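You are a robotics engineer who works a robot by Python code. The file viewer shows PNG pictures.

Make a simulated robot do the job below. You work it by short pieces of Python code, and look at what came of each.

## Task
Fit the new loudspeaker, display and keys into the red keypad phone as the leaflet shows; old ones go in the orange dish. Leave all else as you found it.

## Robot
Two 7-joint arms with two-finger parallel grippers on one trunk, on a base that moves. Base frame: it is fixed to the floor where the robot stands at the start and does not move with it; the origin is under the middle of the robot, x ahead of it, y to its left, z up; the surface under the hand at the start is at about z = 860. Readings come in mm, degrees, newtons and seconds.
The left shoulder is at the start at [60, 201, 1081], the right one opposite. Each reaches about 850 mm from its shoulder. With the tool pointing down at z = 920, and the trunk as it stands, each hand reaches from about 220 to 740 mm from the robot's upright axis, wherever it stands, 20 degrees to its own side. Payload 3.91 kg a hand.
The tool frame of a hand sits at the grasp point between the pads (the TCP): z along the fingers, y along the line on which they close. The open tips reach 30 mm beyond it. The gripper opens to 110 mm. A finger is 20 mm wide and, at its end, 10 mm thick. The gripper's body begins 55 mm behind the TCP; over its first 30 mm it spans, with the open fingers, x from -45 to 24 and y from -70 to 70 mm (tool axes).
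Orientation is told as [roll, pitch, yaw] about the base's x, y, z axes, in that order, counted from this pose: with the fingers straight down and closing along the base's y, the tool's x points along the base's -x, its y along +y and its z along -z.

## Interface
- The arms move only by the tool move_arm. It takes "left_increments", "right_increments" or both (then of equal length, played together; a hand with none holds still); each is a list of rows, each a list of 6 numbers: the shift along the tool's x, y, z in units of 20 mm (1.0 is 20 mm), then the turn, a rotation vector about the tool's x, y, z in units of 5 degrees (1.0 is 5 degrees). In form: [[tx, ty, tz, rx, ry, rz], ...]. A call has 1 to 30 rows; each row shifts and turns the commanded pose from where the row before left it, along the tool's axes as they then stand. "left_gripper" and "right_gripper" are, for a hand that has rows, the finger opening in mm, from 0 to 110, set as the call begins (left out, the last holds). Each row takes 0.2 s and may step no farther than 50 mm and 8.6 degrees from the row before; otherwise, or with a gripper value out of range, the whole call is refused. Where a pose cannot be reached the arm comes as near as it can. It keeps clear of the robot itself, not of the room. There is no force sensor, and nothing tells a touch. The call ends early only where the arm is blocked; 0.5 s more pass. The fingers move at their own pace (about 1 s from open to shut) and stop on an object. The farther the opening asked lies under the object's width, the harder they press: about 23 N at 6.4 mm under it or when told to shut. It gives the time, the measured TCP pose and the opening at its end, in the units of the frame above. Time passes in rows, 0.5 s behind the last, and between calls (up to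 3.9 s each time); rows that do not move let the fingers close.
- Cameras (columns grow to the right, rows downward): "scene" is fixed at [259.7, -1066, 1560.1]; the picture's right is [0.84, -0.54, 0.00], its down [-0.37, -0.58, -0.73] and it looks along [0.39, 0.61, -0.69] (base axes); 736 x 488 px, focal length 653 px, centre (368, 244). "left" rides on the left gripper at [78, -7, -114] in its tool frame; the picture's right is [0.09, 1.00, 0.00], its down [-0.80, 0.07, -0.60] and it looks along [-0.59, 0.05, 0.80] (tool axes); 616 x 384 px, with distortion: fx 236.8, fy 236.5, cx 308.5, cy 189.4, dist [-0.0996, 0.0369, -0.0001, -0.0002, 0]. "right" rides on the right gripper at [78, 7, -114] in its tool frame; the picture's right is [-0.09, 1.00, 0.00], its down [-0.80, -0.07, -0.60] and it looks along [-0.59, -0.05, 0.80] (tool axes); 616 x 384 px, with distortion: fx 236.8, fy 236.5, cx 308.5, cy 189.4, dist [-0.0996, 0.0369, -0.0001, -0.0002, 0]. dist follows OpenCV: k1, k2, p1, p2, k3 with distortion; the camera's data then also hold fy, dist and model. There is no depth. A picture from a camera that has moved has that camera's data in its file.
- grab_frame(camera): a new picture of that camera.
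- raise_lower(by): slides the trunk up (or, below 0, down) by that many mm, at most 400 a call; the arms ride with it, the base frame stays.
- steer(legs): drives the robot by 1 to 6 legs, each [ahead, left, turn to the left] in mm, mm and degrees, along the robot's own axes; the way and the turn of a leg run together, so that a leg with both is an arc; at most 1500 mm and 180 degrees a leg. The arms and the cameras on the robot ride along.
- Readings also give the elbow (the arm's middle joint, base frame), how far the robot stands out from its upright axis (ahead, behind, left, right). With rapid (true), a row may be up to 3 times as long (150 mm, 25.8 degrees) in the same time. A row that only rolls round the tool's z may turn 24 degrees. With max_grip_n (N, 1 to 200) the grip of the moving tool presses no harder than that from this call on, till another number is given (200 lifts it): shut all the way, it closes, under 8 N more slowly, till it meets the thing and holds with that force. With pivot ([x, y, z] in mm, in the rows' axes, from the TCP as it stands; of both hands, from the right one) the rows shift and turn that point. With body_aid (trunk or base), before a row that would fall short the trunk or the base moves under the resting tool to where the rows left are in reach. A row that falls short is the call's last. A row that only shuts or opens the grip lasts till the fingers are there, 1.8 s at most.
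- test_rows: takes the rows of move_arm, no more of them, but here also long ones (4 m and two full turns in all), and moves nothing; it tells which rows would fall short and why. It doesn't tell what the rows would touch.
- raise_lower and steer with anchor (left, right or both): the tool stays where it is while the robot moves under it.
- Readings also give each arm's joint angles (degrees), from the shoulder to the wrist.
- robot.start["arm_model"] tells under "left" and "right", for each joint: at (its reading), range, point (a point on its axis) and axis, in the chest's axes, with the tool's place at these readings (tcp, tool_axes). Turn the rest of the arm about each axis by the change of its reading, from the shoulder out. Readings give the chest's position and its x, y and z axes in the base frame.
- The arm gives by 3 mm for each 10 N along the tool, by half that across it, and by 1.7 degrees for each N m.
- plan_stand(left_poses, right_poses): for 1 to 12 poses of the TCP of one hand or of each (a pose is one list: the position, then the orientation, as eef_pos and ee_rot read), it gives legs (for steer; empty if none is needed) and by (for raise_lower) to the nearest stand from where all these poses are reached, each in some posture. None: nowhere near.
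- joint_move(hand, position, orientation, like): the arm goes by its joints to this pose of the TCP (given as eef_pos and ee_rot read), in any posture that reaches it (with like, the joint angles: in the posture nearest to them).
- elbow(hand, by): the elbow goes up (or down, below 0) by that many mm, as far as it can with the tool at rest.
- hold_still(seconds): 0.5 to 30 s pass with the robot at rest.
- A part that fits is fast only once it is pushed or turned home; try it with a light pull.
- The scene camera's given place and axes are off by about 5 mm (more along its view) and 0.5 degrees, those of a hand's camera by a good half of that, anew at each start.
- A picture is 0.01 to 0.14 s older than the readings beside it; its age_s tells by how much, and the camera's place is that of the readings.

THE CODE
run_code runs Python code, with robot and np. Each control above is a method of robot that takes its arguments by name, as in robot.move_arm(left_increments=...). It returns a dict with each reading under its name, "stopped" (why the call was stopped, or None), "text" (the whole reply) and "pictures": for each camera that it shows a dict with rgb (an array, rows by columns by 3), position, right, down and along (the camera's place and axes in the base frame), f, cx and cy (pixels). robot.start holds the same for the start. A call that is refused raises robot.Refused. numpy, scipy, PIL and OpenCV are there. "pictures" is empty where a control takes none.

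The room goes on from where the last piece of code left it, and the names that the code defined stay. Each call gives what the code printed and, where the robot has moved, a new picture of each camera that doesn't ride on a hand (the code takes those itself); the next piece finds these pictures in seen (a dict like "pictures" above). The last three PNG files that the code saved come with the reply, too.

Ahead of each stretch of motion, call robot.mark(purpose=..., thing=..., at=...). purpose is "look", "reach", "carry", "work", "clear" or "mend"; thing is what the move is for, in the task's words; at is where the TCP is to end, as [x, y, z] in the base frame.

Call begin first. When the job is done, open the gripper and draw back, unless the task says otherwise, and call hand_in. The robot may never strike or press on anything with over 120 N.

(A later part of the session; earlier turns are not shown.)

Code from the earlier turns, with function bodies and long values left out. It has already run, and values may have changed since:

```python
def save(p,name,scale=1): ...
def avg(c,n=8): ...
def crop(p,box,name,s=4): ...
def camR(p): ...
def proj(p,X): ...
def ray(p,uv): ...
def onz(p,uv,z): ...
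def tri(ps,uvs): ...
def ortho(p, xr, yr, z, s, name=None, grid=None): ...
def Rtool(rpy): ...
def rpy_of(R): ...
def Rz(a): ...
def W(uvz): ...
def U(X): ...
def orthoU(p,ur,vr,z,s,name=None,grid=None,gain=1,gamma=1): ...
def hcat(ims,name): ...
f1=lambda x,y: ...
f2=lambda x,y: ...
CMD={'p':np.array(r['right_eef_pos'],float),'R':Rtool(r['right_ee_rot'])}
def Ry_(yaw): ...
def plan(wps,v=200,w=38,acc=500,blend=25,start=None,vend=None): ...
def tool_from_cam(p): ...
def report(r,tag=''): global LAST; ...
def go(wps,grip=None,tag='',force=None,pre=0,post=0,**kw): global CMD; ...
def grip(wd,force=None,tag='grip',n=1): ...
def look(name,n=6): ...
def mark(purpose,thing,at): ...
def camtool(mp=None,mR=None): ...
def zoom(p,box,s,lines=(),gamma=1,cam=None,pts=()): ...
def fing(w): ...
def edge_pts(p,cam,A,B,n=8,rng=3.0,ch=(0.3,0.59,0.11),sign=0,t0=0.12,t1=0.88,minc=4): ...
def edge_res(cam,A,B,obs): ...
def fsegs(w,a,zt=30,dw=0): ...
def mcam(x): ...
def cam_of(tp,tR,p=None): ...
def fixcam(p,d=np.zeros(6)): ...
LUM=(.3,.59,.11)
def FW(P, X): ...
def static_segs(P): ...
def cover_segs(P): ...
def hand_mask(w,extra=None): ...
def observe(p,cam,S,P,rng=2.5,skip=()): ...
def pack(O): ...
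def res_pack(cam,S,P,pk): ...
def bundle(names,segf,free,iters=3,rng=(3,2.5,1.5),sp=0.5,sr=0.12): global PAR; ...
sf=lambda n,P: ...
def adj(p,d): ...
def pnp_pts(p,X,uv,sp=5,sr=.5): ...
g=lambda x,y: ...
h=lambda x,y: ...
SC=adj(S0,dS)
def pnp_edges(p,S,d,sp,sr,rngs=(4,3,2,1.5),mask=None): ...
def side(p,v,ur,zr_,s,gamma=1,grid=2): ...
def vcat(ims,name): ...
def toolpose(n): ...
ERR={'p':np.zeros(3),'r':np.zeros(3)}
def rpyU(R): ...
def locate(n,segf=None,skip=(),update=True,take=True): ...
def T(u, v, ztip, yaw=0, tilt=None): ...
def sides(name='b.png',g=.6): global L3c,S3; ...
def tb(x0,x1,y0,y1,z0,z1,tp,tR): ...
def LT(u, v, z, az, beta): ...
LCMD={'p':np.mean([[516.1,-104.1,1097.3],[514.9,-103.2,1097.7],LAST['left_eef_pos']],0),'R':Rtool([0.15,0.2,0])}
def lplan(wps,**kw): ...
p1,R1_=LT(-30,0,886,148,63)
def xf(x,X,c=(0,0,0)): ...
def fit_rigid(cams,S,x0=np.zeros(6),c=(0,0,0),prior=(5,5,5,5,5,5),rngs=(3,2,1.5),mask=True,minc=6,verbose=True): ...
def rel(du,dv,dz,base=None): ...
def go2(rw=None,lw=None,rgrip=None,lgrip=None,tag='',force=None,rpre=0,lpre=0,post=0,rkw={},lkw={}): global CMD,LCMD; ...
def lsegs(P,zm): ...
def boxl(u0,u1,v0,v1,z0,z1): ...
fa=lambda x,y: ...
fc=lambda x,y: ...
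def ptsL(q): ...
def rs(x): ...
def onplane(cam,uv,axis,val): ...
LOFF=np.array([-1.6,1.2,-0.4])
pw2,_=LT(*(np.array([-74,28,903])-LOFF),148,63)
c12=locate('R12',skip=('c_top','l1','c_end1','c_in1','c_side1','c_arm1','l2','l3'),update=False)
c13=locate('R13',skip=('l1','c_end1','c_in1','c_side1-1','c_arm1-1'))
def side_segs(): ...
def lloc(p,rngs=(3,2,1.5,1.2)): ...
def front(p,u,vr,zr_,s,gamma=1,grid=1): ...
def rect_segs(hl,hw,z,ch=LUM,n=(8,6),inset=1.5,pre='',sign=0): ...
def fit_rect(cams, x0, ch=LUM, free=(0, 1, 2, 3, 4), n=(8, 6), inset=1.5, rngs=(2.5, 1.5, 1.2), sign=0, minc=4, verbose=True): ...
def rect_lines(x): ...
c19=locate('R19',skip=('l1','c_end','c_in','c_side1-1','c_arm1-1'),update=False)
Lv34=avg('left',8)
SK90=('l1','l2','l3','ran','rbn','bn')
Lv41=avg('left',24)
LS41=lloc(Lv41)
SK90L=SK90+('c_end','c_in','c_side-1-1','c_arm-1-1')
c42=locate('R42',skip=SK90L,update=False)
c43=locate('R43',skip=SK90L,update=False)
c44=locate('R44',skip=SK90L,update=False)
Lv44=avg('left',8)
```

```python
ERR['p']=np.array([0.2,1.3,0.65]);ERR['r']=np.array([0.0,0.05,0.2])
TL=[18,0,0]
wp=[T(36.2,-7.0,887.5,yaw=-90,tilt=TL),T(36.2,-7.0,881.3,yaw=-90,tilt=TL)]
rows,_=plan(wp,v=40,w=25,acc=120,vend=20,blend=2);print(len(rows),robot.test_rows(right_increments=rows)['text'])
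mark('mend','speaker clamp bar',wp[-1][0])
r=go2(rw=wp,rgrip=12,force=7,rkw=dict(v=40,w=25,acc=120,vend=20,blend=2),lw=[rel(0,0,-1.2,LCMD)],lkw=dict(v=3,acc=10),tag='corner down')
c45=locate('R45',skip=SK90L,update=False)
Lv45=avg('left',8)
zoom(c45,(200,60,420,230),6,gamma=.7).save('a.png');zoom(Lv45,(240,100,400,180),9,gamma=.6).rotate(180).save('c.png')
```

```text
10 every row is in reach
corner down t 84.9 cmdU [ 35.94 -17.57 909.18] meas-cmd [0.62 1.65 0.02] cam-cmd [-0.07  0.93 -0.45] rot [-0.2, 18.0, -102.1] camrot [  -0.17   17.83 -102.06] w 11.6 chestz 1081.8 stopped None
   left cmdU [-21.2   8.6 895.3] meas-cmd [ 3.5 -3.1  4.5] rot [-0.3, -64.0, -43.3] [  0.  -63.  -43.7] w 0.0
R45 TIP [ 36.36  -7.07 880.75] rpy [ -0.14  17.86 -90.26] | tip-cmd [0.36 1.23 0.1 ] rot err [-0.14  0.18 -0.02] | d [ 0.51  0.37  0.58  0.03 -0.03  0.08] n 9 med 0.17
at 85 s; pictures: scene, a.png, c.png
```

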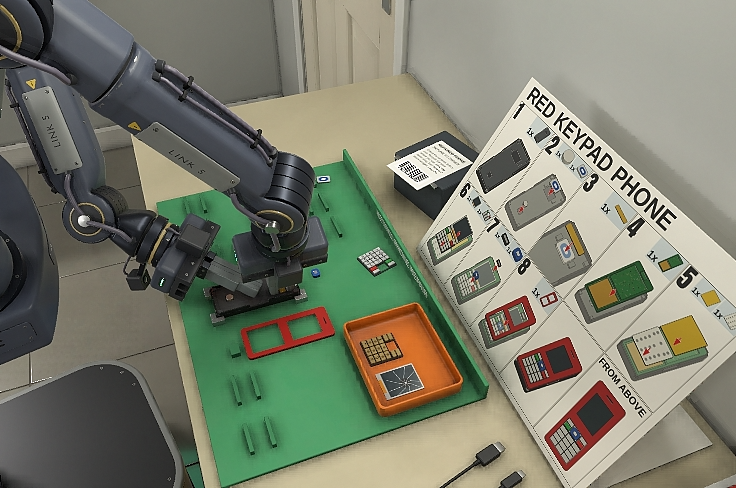

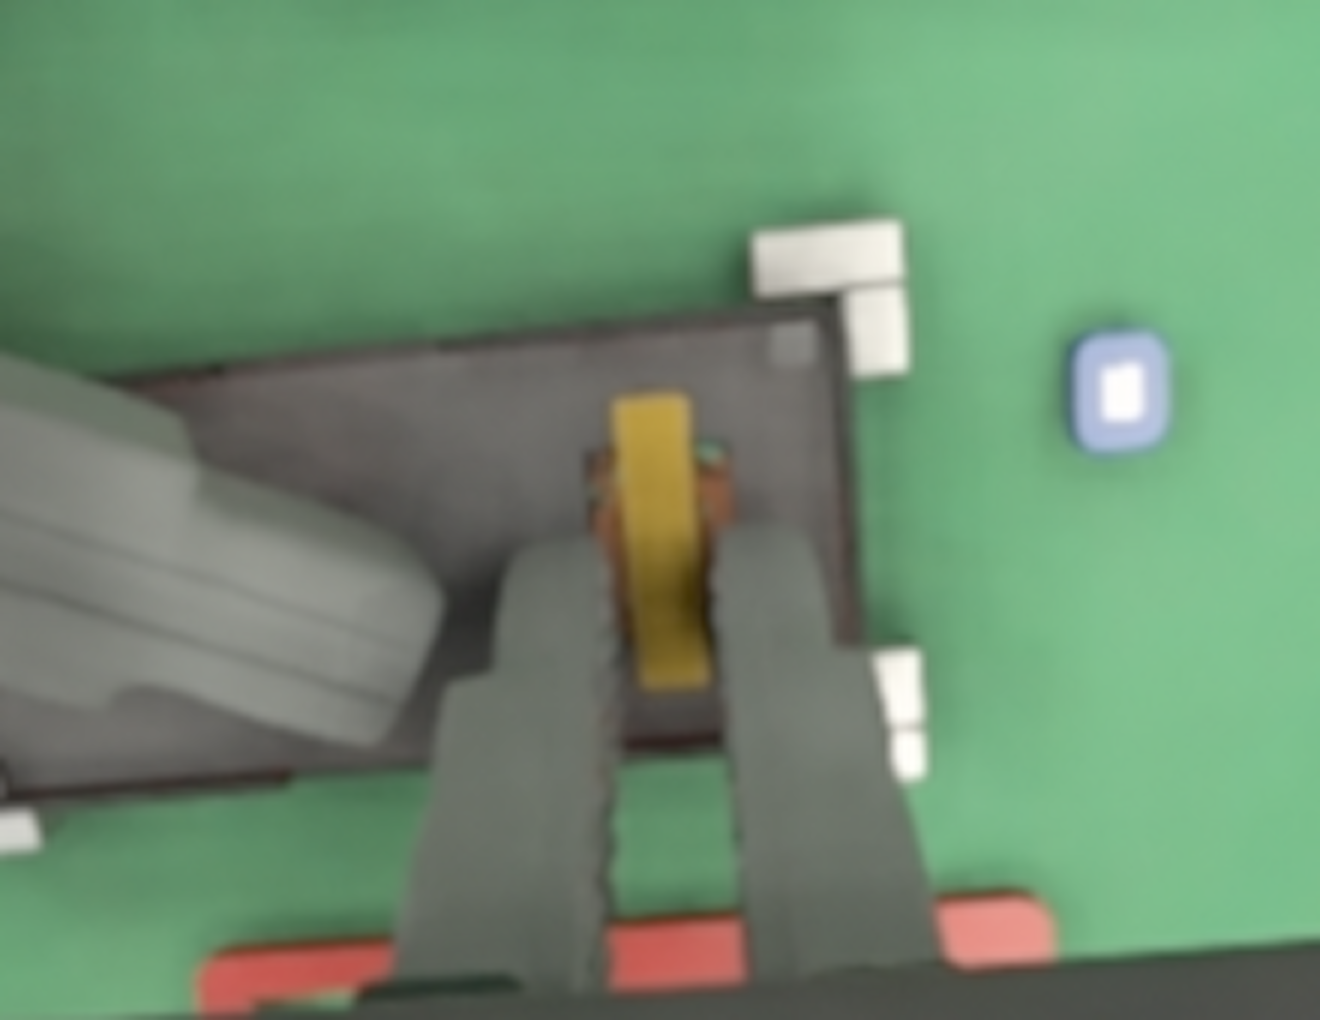

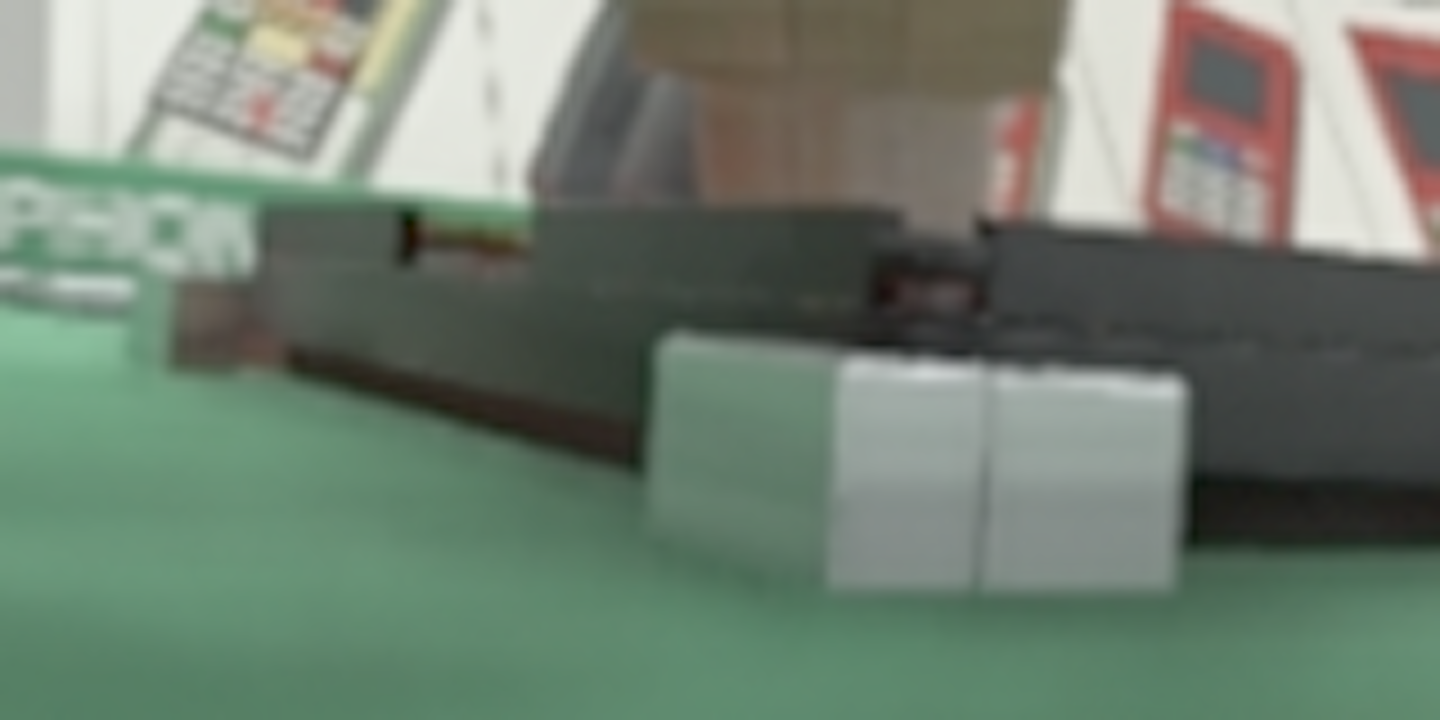

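```python
def segs90(P):
    S=static_segs(P);z=P['zc'];GM=(.5,0,.5)
    for sv in (-1,1):
        S['c_top%d'%sv]=([P['hu'],sv*(P['ve']+1),z],[P['hu'],sv*(P['hv']-1),z],GM,5)
        S['c_side%d1'%sv]=([P['ue']+1,sv*P['hv'],z],[P['hu']-1,sv*P['hv'],z],GM,6)
        S['c_fin%d'%sv]=([P['hu']-5.5,sv*P['ve'],z],[P['hu']-1,sv*P['ve'],z],GM,3)
    S['c_arm11']=([P['ue'],P['hv']-5.5,z],[P['ue'],P['hv']-1,z],GM,3)
    return S
def segs90b(P):
    S=segs90(P);S.update(EXTRA);return S
# resting cover and nav key as extra landmarks, measured in the well-located view R36
c36=locate('R36',segs90,take=False,update=False)
def seg_meas(cam,A,B,ch,n,axis):
    A=np.array(A,float);B=np.array(B,float)
    for rg in (3,1.5):
        o=edge_pts(cam,cam,W(A),W(B),n=n,rng=rg,ch=ch);X=np.array([onplane(cam,q[1],2,A[2]) for q in o]);t=np.array([q[0] for q in o])
        k=np.polyfit(t,X[:,axis],1);A[axis]=k[1];B[axis]=k[0]+k[1]
    return (A,B,ch,n)
CVR=fit_rect([(c19,45,('N',)),(c13,60,('F','R'))],[25.3,-78.6,0.2,59.3,26.3,870.3],ch=(1,-1,0),inset=8,n=(14,8))
nv=fit_rect([(c36,None,()),(c19,None,())],[92,12,0,2.4,3.3,870.7],inset=1.2,n=(2,3),free=(0,1,3,4,5))
EXTRA={'x_nav'+k:(xf([nv[0],nv[1],0,0,0,0],s[0]),xf([nv[0],nv[1],0,0,0,0],s[1]),LUM,2) for k,s in rect_segs(nv[3],nv[4],nv[5],inset=1.2).items()}
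c45=locate('R45',segs90b,take=False,update=False)
r=go2(rw=[rel(0,0,-0.9)],rkw=dict(v=4,acc=20),tag='lower')
c46=locate('R46',segs90b,skip=SK90L,update=False)
r=go2(rw=[],rgrip=0,force=15,tag='close')
c47=locate('R47',segs90b,skip=SK90L,update=False)
hcat([zoom(c46,(255,95,375,215),7,gamma=.7),zoom(c47,(255,95,375,215),7,gamma=.7)],'a.png')
```

```text
R36 TIP [ 38.26  -0.21 895.17] rpy [ -0.19   0.38 -89.89] | tip-cmd [0.56 1.59 0.77] rot err [0.38 0.29 0.11] | d [1.01 0.84 0.37 0.29 0.01 0.04] n 51 med 0.1
rect u,v,yaw,hl,hw,z [ 23.76 -77.99   0.09  59.35  26.21 870.3 ] sd [0.05 0.05 0.09 0.05 0.05]
    {'L': (11, -0.11), 'R': (11, -0.07), 'F': (8, -0.01)}
    {'L': (4, -0.02), 'N': (8, 0.03)}
rect u,v,yaw,hl,hw,z [ 92.49  11.76   0.     2.41   3.22 869.59] sd [0.15 0.1  0.07 0.08 0.32]
    {'L': (2, -0.1), 'R': (2, -0.26), 'F': (3, 0.0), 'N': (3, -0.05)}
    {'L': (2, 0.06), 'R': (2, 0.13), 'F': (3, 0.07), 'N': (3, 0.04)}
R45 TIP [ 36.19  -7.13 881.78] rpy [ -0.17  17.87 -90.38] | tip-cmd [0.19 1.17 1.13] rot err [-0.13  0.21 -0.12] | d [ 0.35  0.3   1.6   0.04 -0.   -0.03] n 26 med 0.16
lower t 85.6 cmdU [ 35.94 -17.57 908.28] meas-cmd [0.64 1.55 0.82] cam-cmd [-0.03  0.94  0.34] rot [-0.2, 18.0, -102.1] camrot [  -0.16   17.83 -102.05] w 11.6 chestz 1081.8 stopped None
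   left cmdU [-21.2   8.6 895.3] meas-cmd [ 3.5 -3.1  4.5] rot [-0.3, -64.0, -43.3] [  0.  -63.  -43.7] w 0.0
R46 TIP [ 36.2   -7.15 881.65] rpy [ -0.16  17.87 -90.39] | tip-cmd [0.2  1.15 1.9 ] rot err [-0.13  0.2  -0.14] | d [ 0.31  0.28  1.58  0.04  0.   -0.06] n 26 med 0.18
close t 86.4 cmdU [ 35.94 -17.57 908.28] meas-cmd [0.9  1.3  0.82] cam-cmd [0.23 0.13 0.51] rot [-0.1, 18.1, -101.9] camrot [  -0.05   18.01 -102.04] w 7.5 chestz 1081.8 stopped None
   left cmdU [-21.2   8.6 895.3] meas-cmd [ 3.5 -3.1  4.5] rot [-0.3, -64.0, -43.3] [  0.  -63.  -43.7] w 0.0
R47 TIP [ 36.55  -7.4  881.68] rpy [ -0.04  18.05 -90.28] | tip-cmd [0.55 0.9  1.93] rot err [ 0.05  0.09 -0.06] | d [ 0.35  0.74  1.41  0.04 -0.01  0.05] n 26 med 0.21
at 86 s; pictures: scene, a.png
```

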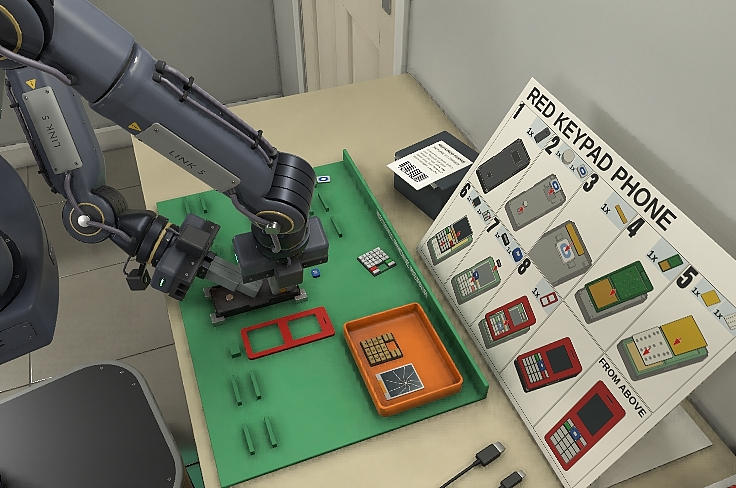

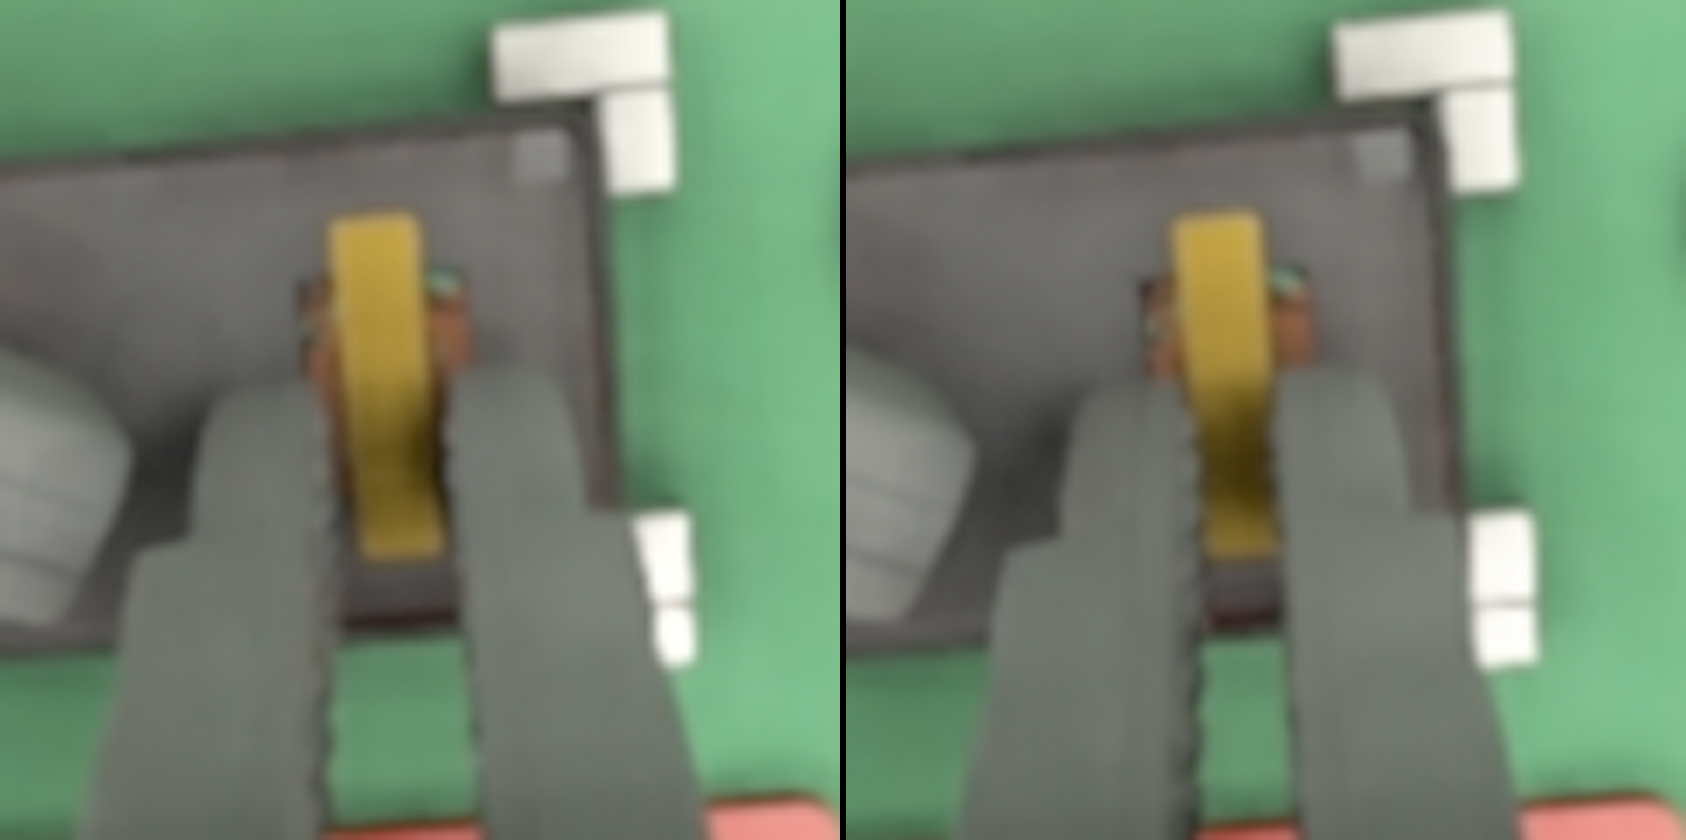

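```python
mark('work','speaker clamp bar',rel(0,0,7.5)[0])
r=go2(rw=[rel(-0.2,0,7.5)],rkw=dict(v=15,acc=80),tag='pull')
c48=locate('R48',segs90b,skip=SK90L,update=False)
Lv48=avg('left',8)
hcat([zoom(c47,(255,95,375,215),7,gamma=.7),zoom(c48,(255,95,375,215),7,gamma=.7)],'a.png');zoom(Lv48,(240,100,400,180),9,gamma=.6).rotate(180).save('c.png')
```

```text
pull t 87.7 cmdU [ 35.74 -17.57 915.78] meas-cmd [-0.04  0.35  0.52] cam-cmd [0.04 1.35 0.94] rot [-0.2, 18.2, -102.0] camrot [  -0.17   17.98 -102.04] w 6.9 chestz 1081.8 stopped None
   left cmdU [-21.2   8.6 895.3] meas-cmd [ 3.1 -3.1  4.5] rot [-0.3, -63.9, -43.4] [  0.  -63.  -43.7] w 0.0
R48 TIP [ 35.75  -7.31 888.25] rpy [ -0.2   17.98 -90.32] | tip-cmd [-0.05  0.99  1.  ] rot err [-0.02  0.24 -0.06] | d [ 0.02 -0.35  0.06 -0.    0.03  0.01] n 26 med 0.09
at 88 s; pictures: scene, a.png, c.png
```

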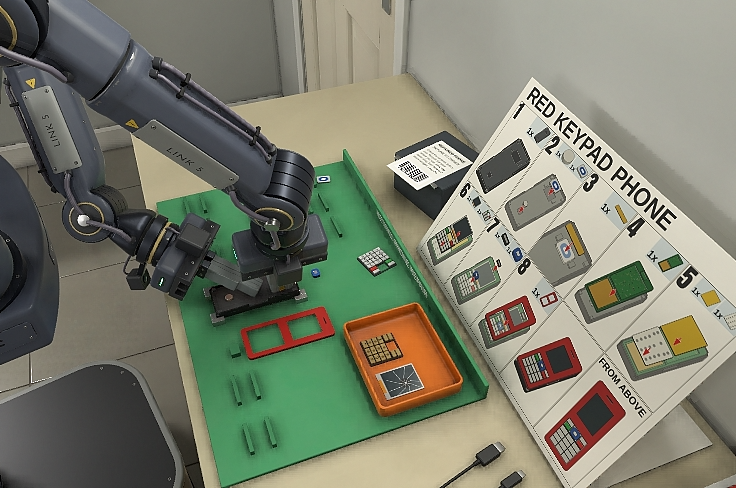

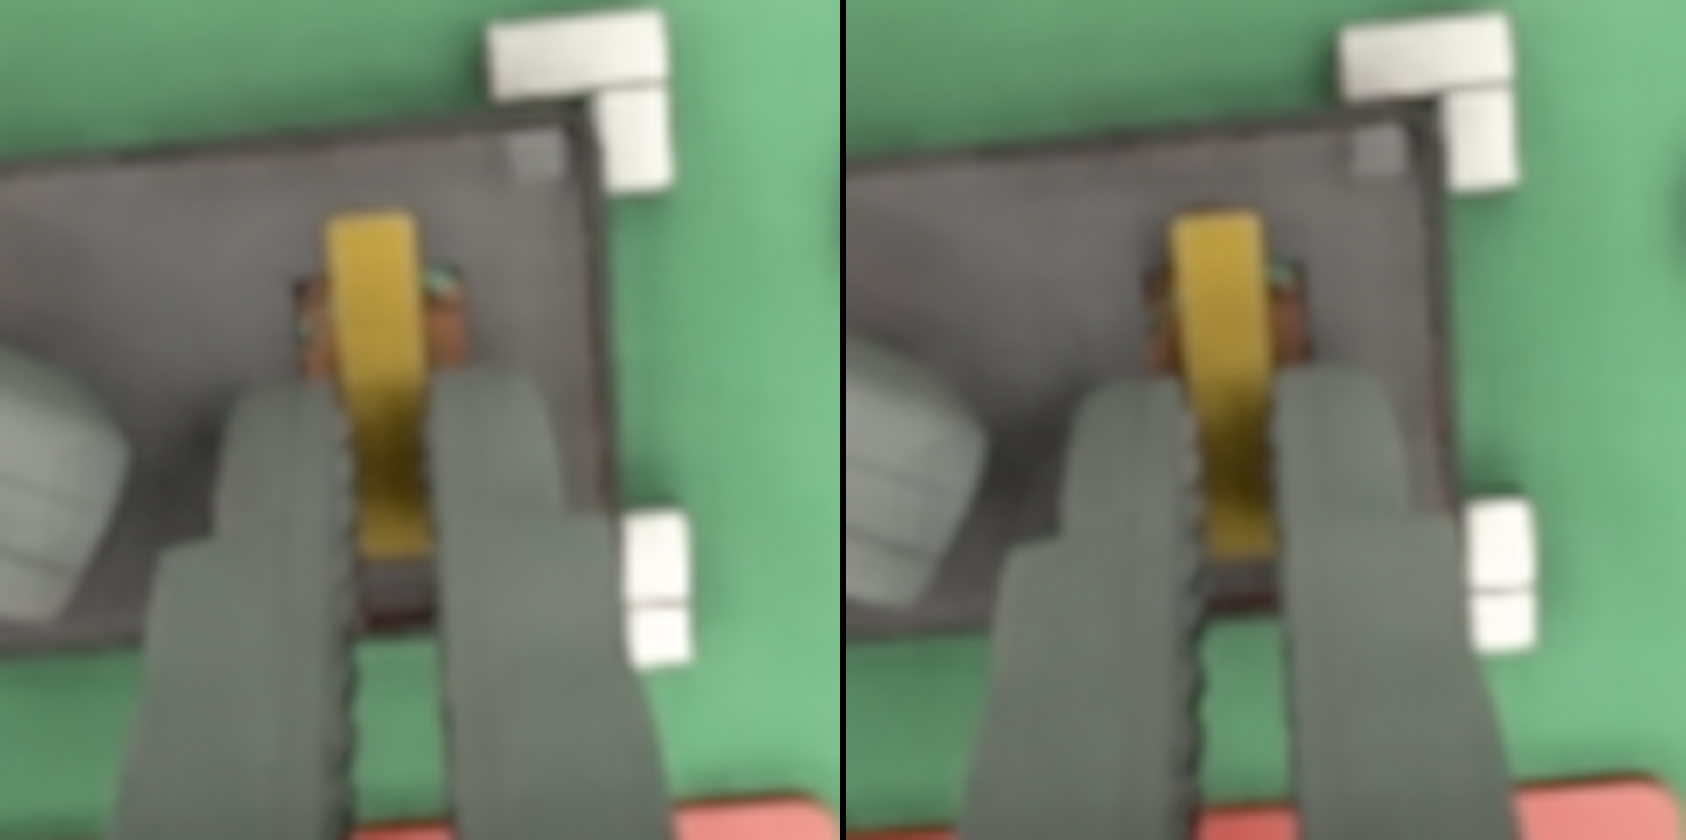

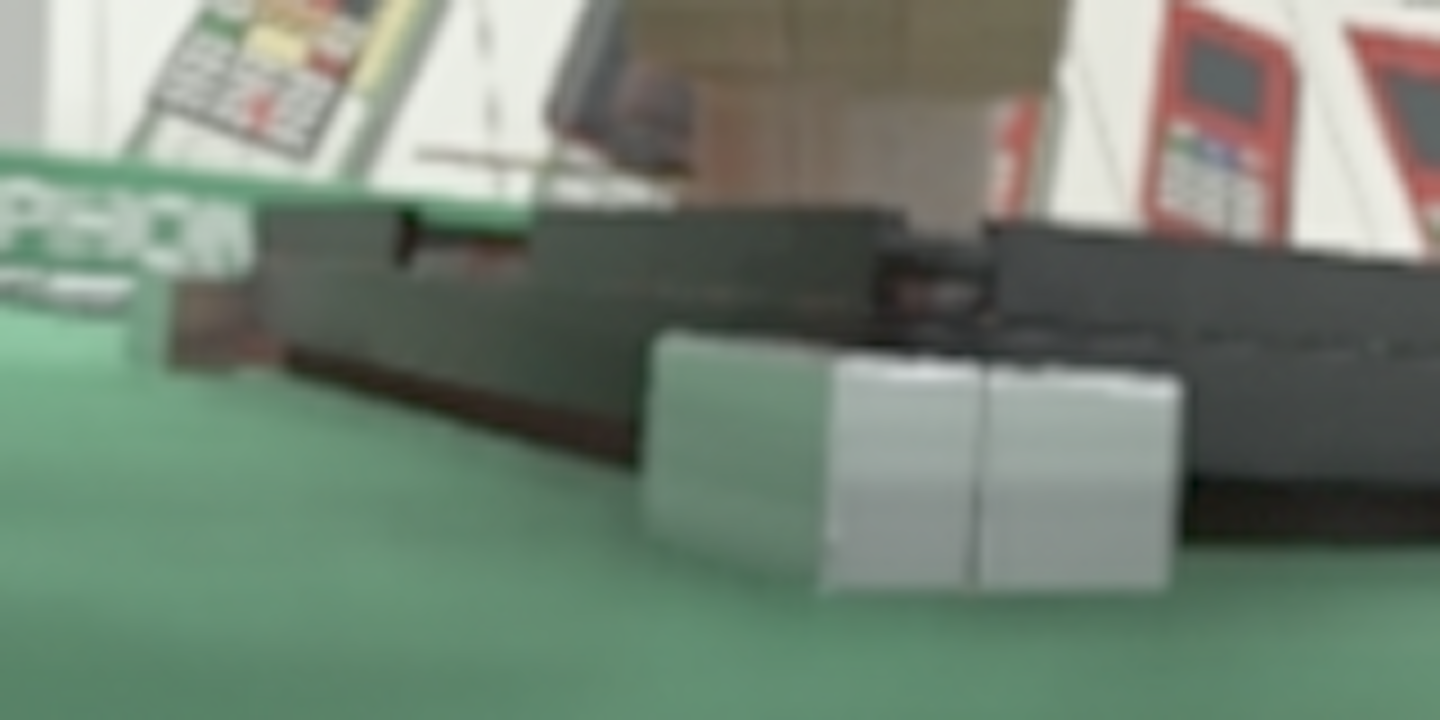

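```python
print('left tip corners',onplane(c45,[(200+443/6,60+600/6),(200+375/6,60+745/6)],2,895.6).round(1))
orthoU(c12,(-65,-25),(-105,-62),872.9,18,'a.png',grid=5,gamma=.8)
print(fit_rect([(c12,None,())],[-47.5,-83.2,0,6.5,6.5,872.9],inset=2,n=(4,4),free=(0,1,3,4),minc=1.5))
print(fit_rect([(c48,None,('R',))],[35.8,-.3,0,4.1,17.1,886.8],ch=(1,0,0),inset=1.5,n=(3,10),free=(0,1,2,3)))
```

```text
left tip corners [[ 13.1  -1.5 895.6]
 [  3.3 -16.9 895.6]]
rect u,v,yaw,hl,hw,z [-47.8  -83.26   0.     6.06   6.6  872.9 ] sd [0.05 5.66 0.05 5.66]
    {'L': (4, -0.0), 'F': (4, -0.02), 'N': (4, 0.05)}
[-47.80493164 -83.26033544   0.           6.05586135   6.59693595 872.9       ]
rect u,v,yaw,hl,hw,z [ 35.63  -0.38   0.13   4.1   17.1  886.8 ] sd [0.07 0.11 0.37 0.06]
    {'L': (3, -0.04), 'F': (10, -0.02), 'N': (8, -0.06)}
[ 35.63459447  -0.37772146   0.12896784   4.09681042  17.1        886.8       ]
at 88 s; pictures: a.png
```

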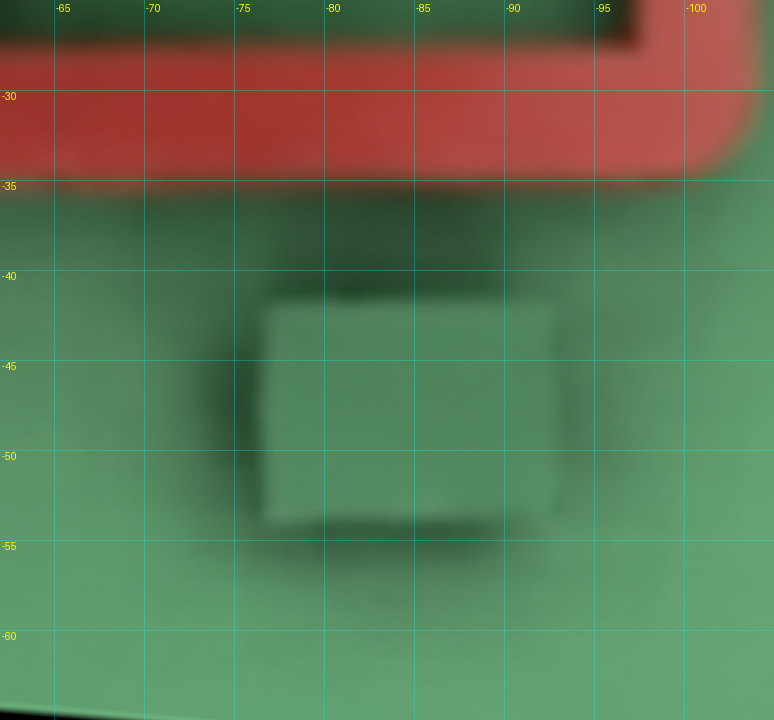

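```python
ERR['p']=np.array([0.0,1.1,0.9]);ERR['r']=np.array([-0.05,0.2,-0.05])
BARP=(-48.3,-92.3)
rw=[T(35,-12,894,yaw=-90,tilt=TL),T(20,-70,894,yaw=-90,tilt=TL),T(BARP[0],BARP[1],890,yaw=-90,tilt=TL),T(BARP[0],BARP[1],875.0,yaw=-90,tilt=TL)]
pu,_=LT(*(np.array([-7,0,890])-LOFF),148,63)
lw=[(pu,R1_),(pw2,R1_)]
rkw=dict(v=110,acc=250,vend=50,blend=25);lkw=dict(v=80,acc=200,blend=8)
rr,_=plan(rw,**rkw);lr,_=lplan(lw,**lkw);n=max(len(rr),len(lr))
print(robot.test_rows(right_increments=rr+[[0]*6]*(n-len(rr)),left_increments=lr+[[0]*6]*(n-len(lr)))['text'])
mark('carry','speaker clamp bar',rw[-1][0])
r=go2(rw=rw,rkw=rkw,lw=lw,lkw=lkw,tag='bar on block')
c49=look('R49');Lv49=avg('left',8)
save(c49,'a.png',2);zoom(Lv49,(150,80,400,160),7,gamma=.7).rotate(180).save('c.png')
S49=dict(SC);S49['rgb']=avg('scene',8)['rgb'];zoom(S49,(195,250,325,380),8,gamma=.6).save('b.png')
```

```text
every row is in reach
bar on block t 90.7 cmdU [ -48.39 -102.7   902.62] meas-cmd [-0.26 -0.23  2.08] cam-cmd [-0.31  0.55  0.59] rot [0.0, 18.0, -101.8] camrot [   0.11   17.95 -101.56] w 6.8 chestz 1080.3 stopped None
   left cmdU [-91.2  38.6 925.9] meas-cmd [ 3.  -2.3  0.3] rot [-0.2, -63.2, -43.4] [  0.  -63.  -43.7] w 0.0
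at 91 s; pictures: scene, a.png, c.png, b.png
```

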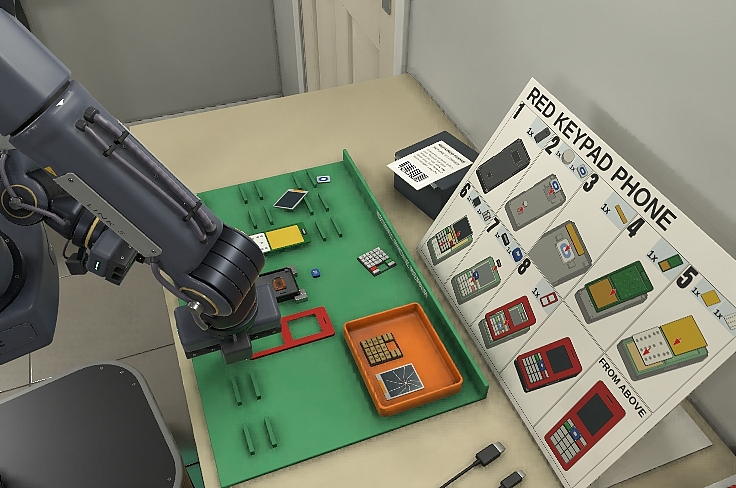

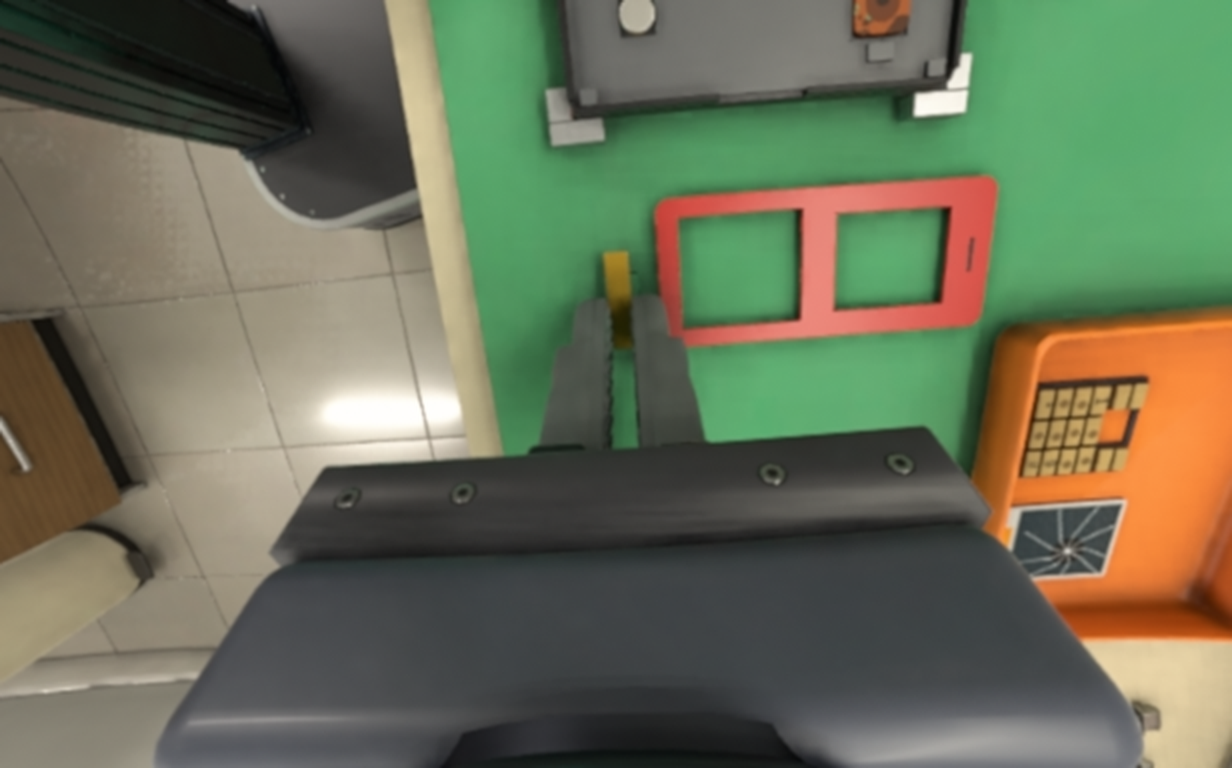

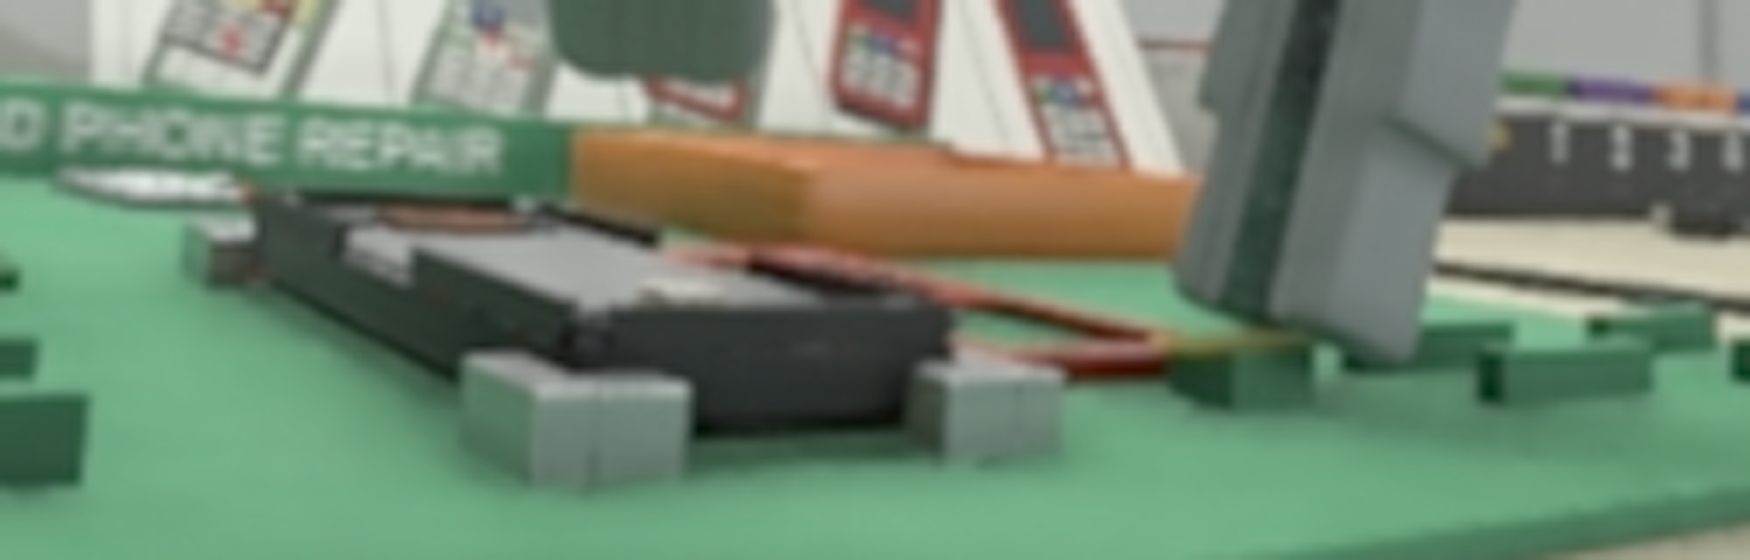

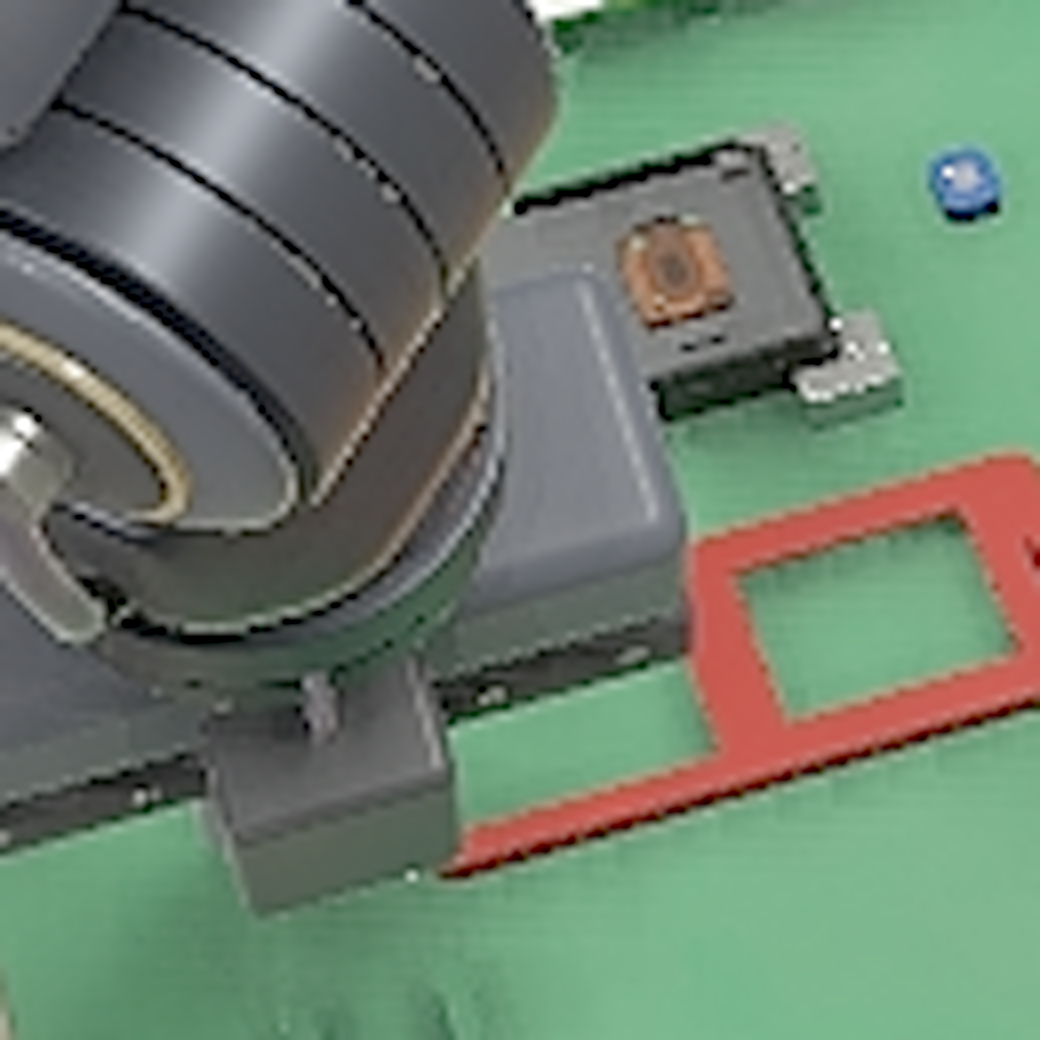

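```python
def cov_landmarks(x,z=870.3):
    return {'x_cov'+k:(xf([x[0],x[1],0,0,0,x[2]],s[0]),xf([x[0],x[1],0,0,0,x[2]],s[1]),(1,-1,0),s[3]) for k,s in rect_segs(x[3],x[4],z,inset=8,n=(10,5)).items()}
COVL=cov_landmarks(CVR)
def segs90c(P):
    S=segs90(P);S.update(COVL);return S
SKBL=SK90+('be','rae','rbe','c_top1','c_side11','c_arm11','c_fin1','x_covN')
c49=locate('R49',segs90c,skip=SKBL,take=False,update=False)
BAR_CMD=dict(CMD)
mark('clear','speaker clamp bar',W([BARP[0],BARP[1]-9,925]))
r=grip(13,tag='release')
c50=locate('R50',segs90c,skip=SKBL,update=False)
BARB=fit_rect([(c50,None,('R',))],[-48.3,-85.3,0,4.1,17.1,873.7],ch=(1,0,0),inset=1.5,n=(3,10),free=(0,1,2,3))
Lv50=avg('left',8)
hcat([zoom(c49,(275,105,355,195),9,gamma=.8),zoom(c50,(275,105,355,195),9,gamma=.8)],'a.png');vcat([zoom(p,(180,90,260,125),14,gamma=.7).rotate(180) for p in (Lv49,Lv50)],'c.png')
```

```text
R49 TIP [-48.71 -92.4  874.86] rpy [  0.31  18.3  -89.77] | tip-cmd [-0.41  1.    0.76] rot err [ 0.25 -0.1   0.09] | d [-0.13  0.33  0.12  0.35 -0.19  0.02] n 52 med 0.29
release t 91.5 cmdU [ -48.39 -102.7   902.62] meas-cmd [-0.99 -0.18  0.38] cam-cmd [0.4  0.89 0.12] rot [0.0, 18.1, -101.8] camrot [   0.03   18.06 -101.6 ] w 13.0 chestz 1080.3 stopped None
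R50 TIP [-48.58 -92.77 873.8 ] rpy [  0.23  18.27 -89.8 ] | tip-cmd [-0.28  0.63 -0.3 ] rot err [ 0.22 -0.02  0.08] | d [-0.68 -0.37 -0.46  0.2  -0.19  0.03] n 52 med 0.29
rect u,v,yaw,hl,hw,z [-48.98 -85.5   -0.33   4.26  17.1  873.7 ] sd [0.05 0.1  0.28 0.05]
    {'L': (3, -0.01), 'F': (10, 0.01), 'N': (9, -0.03)}
at 92 s; pictures: scene, a.png, c.png
```

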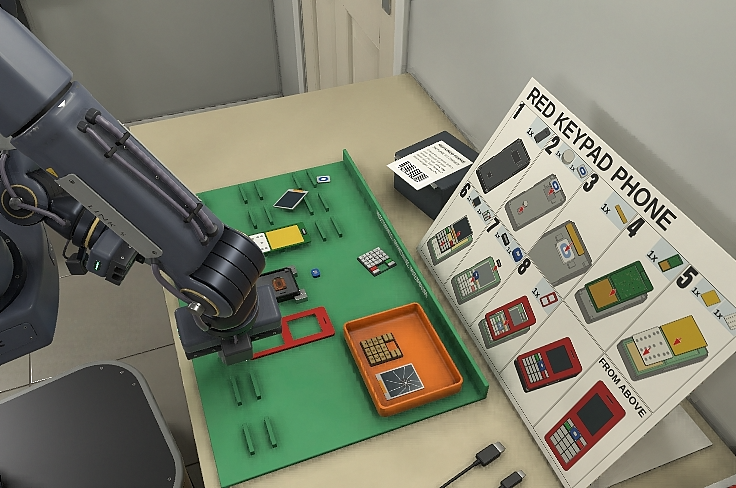

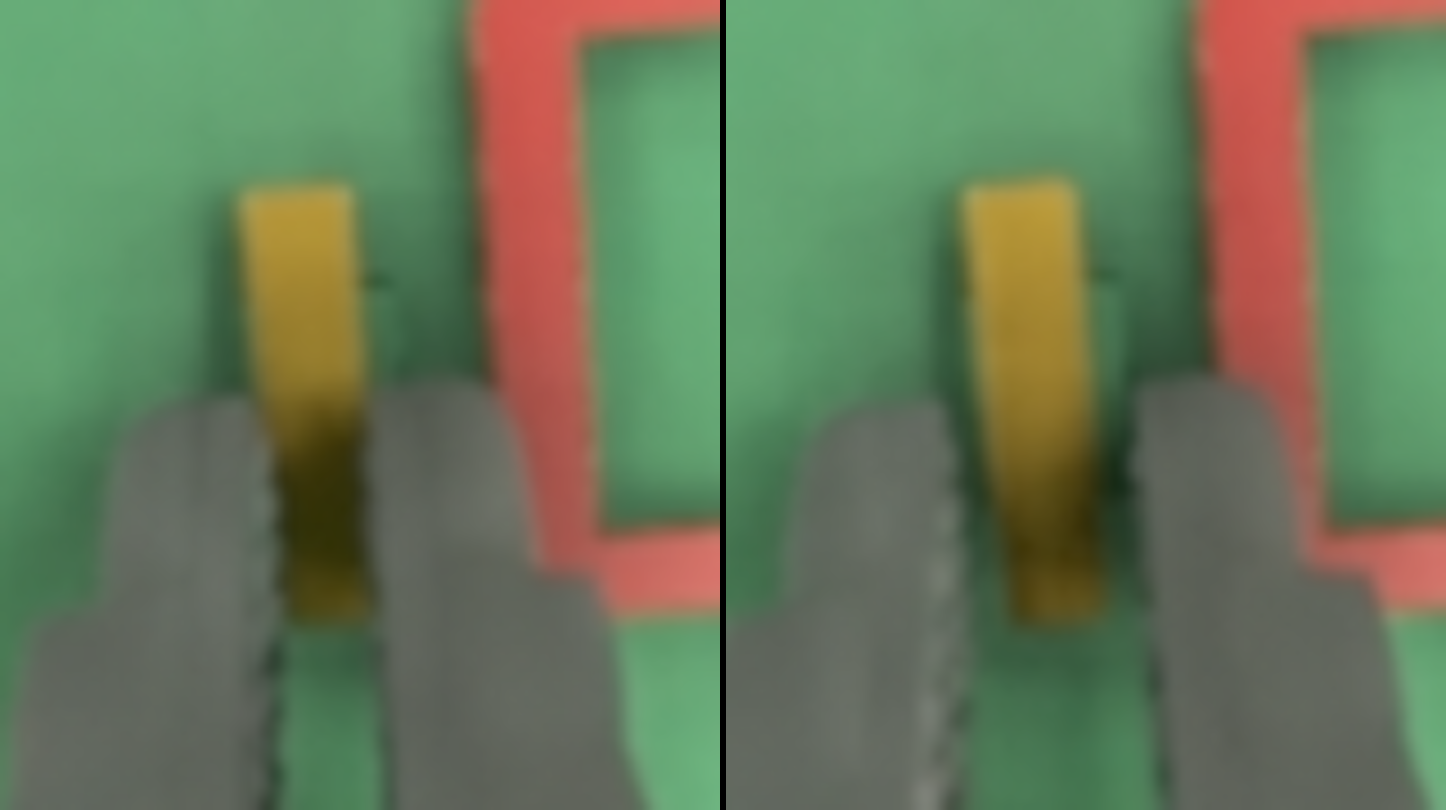

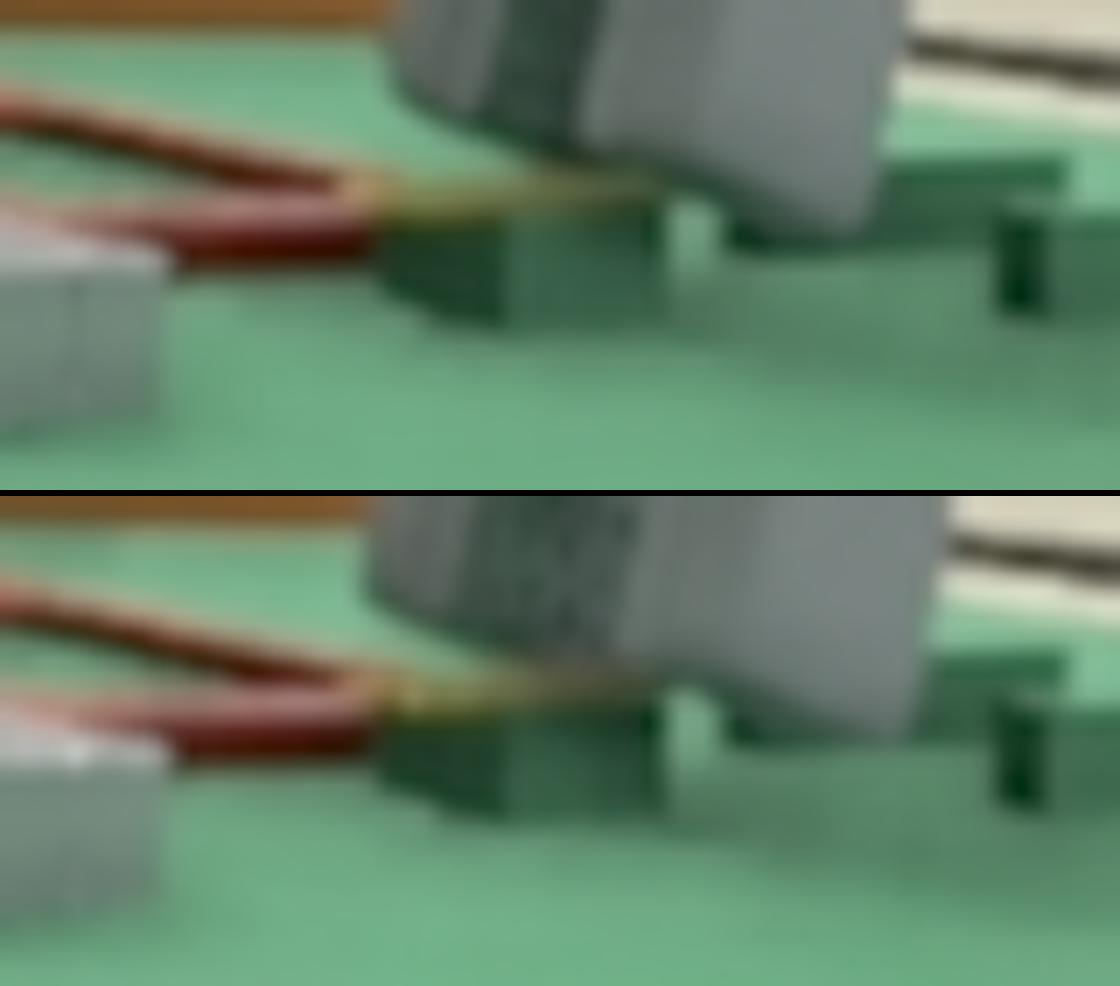

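```python
ERR['p']=np.array([0.2,1.3,0.6]);ERR['r']=np.array([0.0,0.05,0.15])
mark('reach','old loudspeaker',W([36.2,-0.4,908.5]))
r=go([T(BARP[0],BARP[1],897,yaw=-90,tilt=TL),T(36.2,-0.4,894,yaw=-90)],grip=19,tag='over speaker',v=150,acc=400,vend=200,blend=14)
c51=locate('R51',segs90b,skip=SK90,update=False)
zoom(c51,(255,85,375,205),10,gamma=.7).save('a.png')
orthoU(c51,(15,62),(-28,28),879.4,18,'b.png',grid=5,gamma=.7)
orthoU(c49,(15,62),(-28,28),879.4,18,'c.png',grid=5,gamma=.7)
```

```text
over speaker t 93.5 cmdU [ 35.97  -1.7  923.4 ] meas-cmd [-0.95  1.08  1.1 ] cam-cmd [-0.54  0.8   1.24] rot [0.1, 0.2, -101.9] camrot [   0.04   -0.03 -101.79] w 18.9 chestz 1080.3 stopped None
R51 TIP [ 35.53   0.05 894.6 ] rpy [  0.07   0.19 -90.06] | tip-cmd [-0.47  1.75  1.2 ] rot err [ 0.19 -0.02  0.09] | d [ 0.06  0.85 -0.04  0.22 -0.03  0.01] n 48 med 0.13
at 93 s; pictures: scene, a.png, b.png, c.png
```

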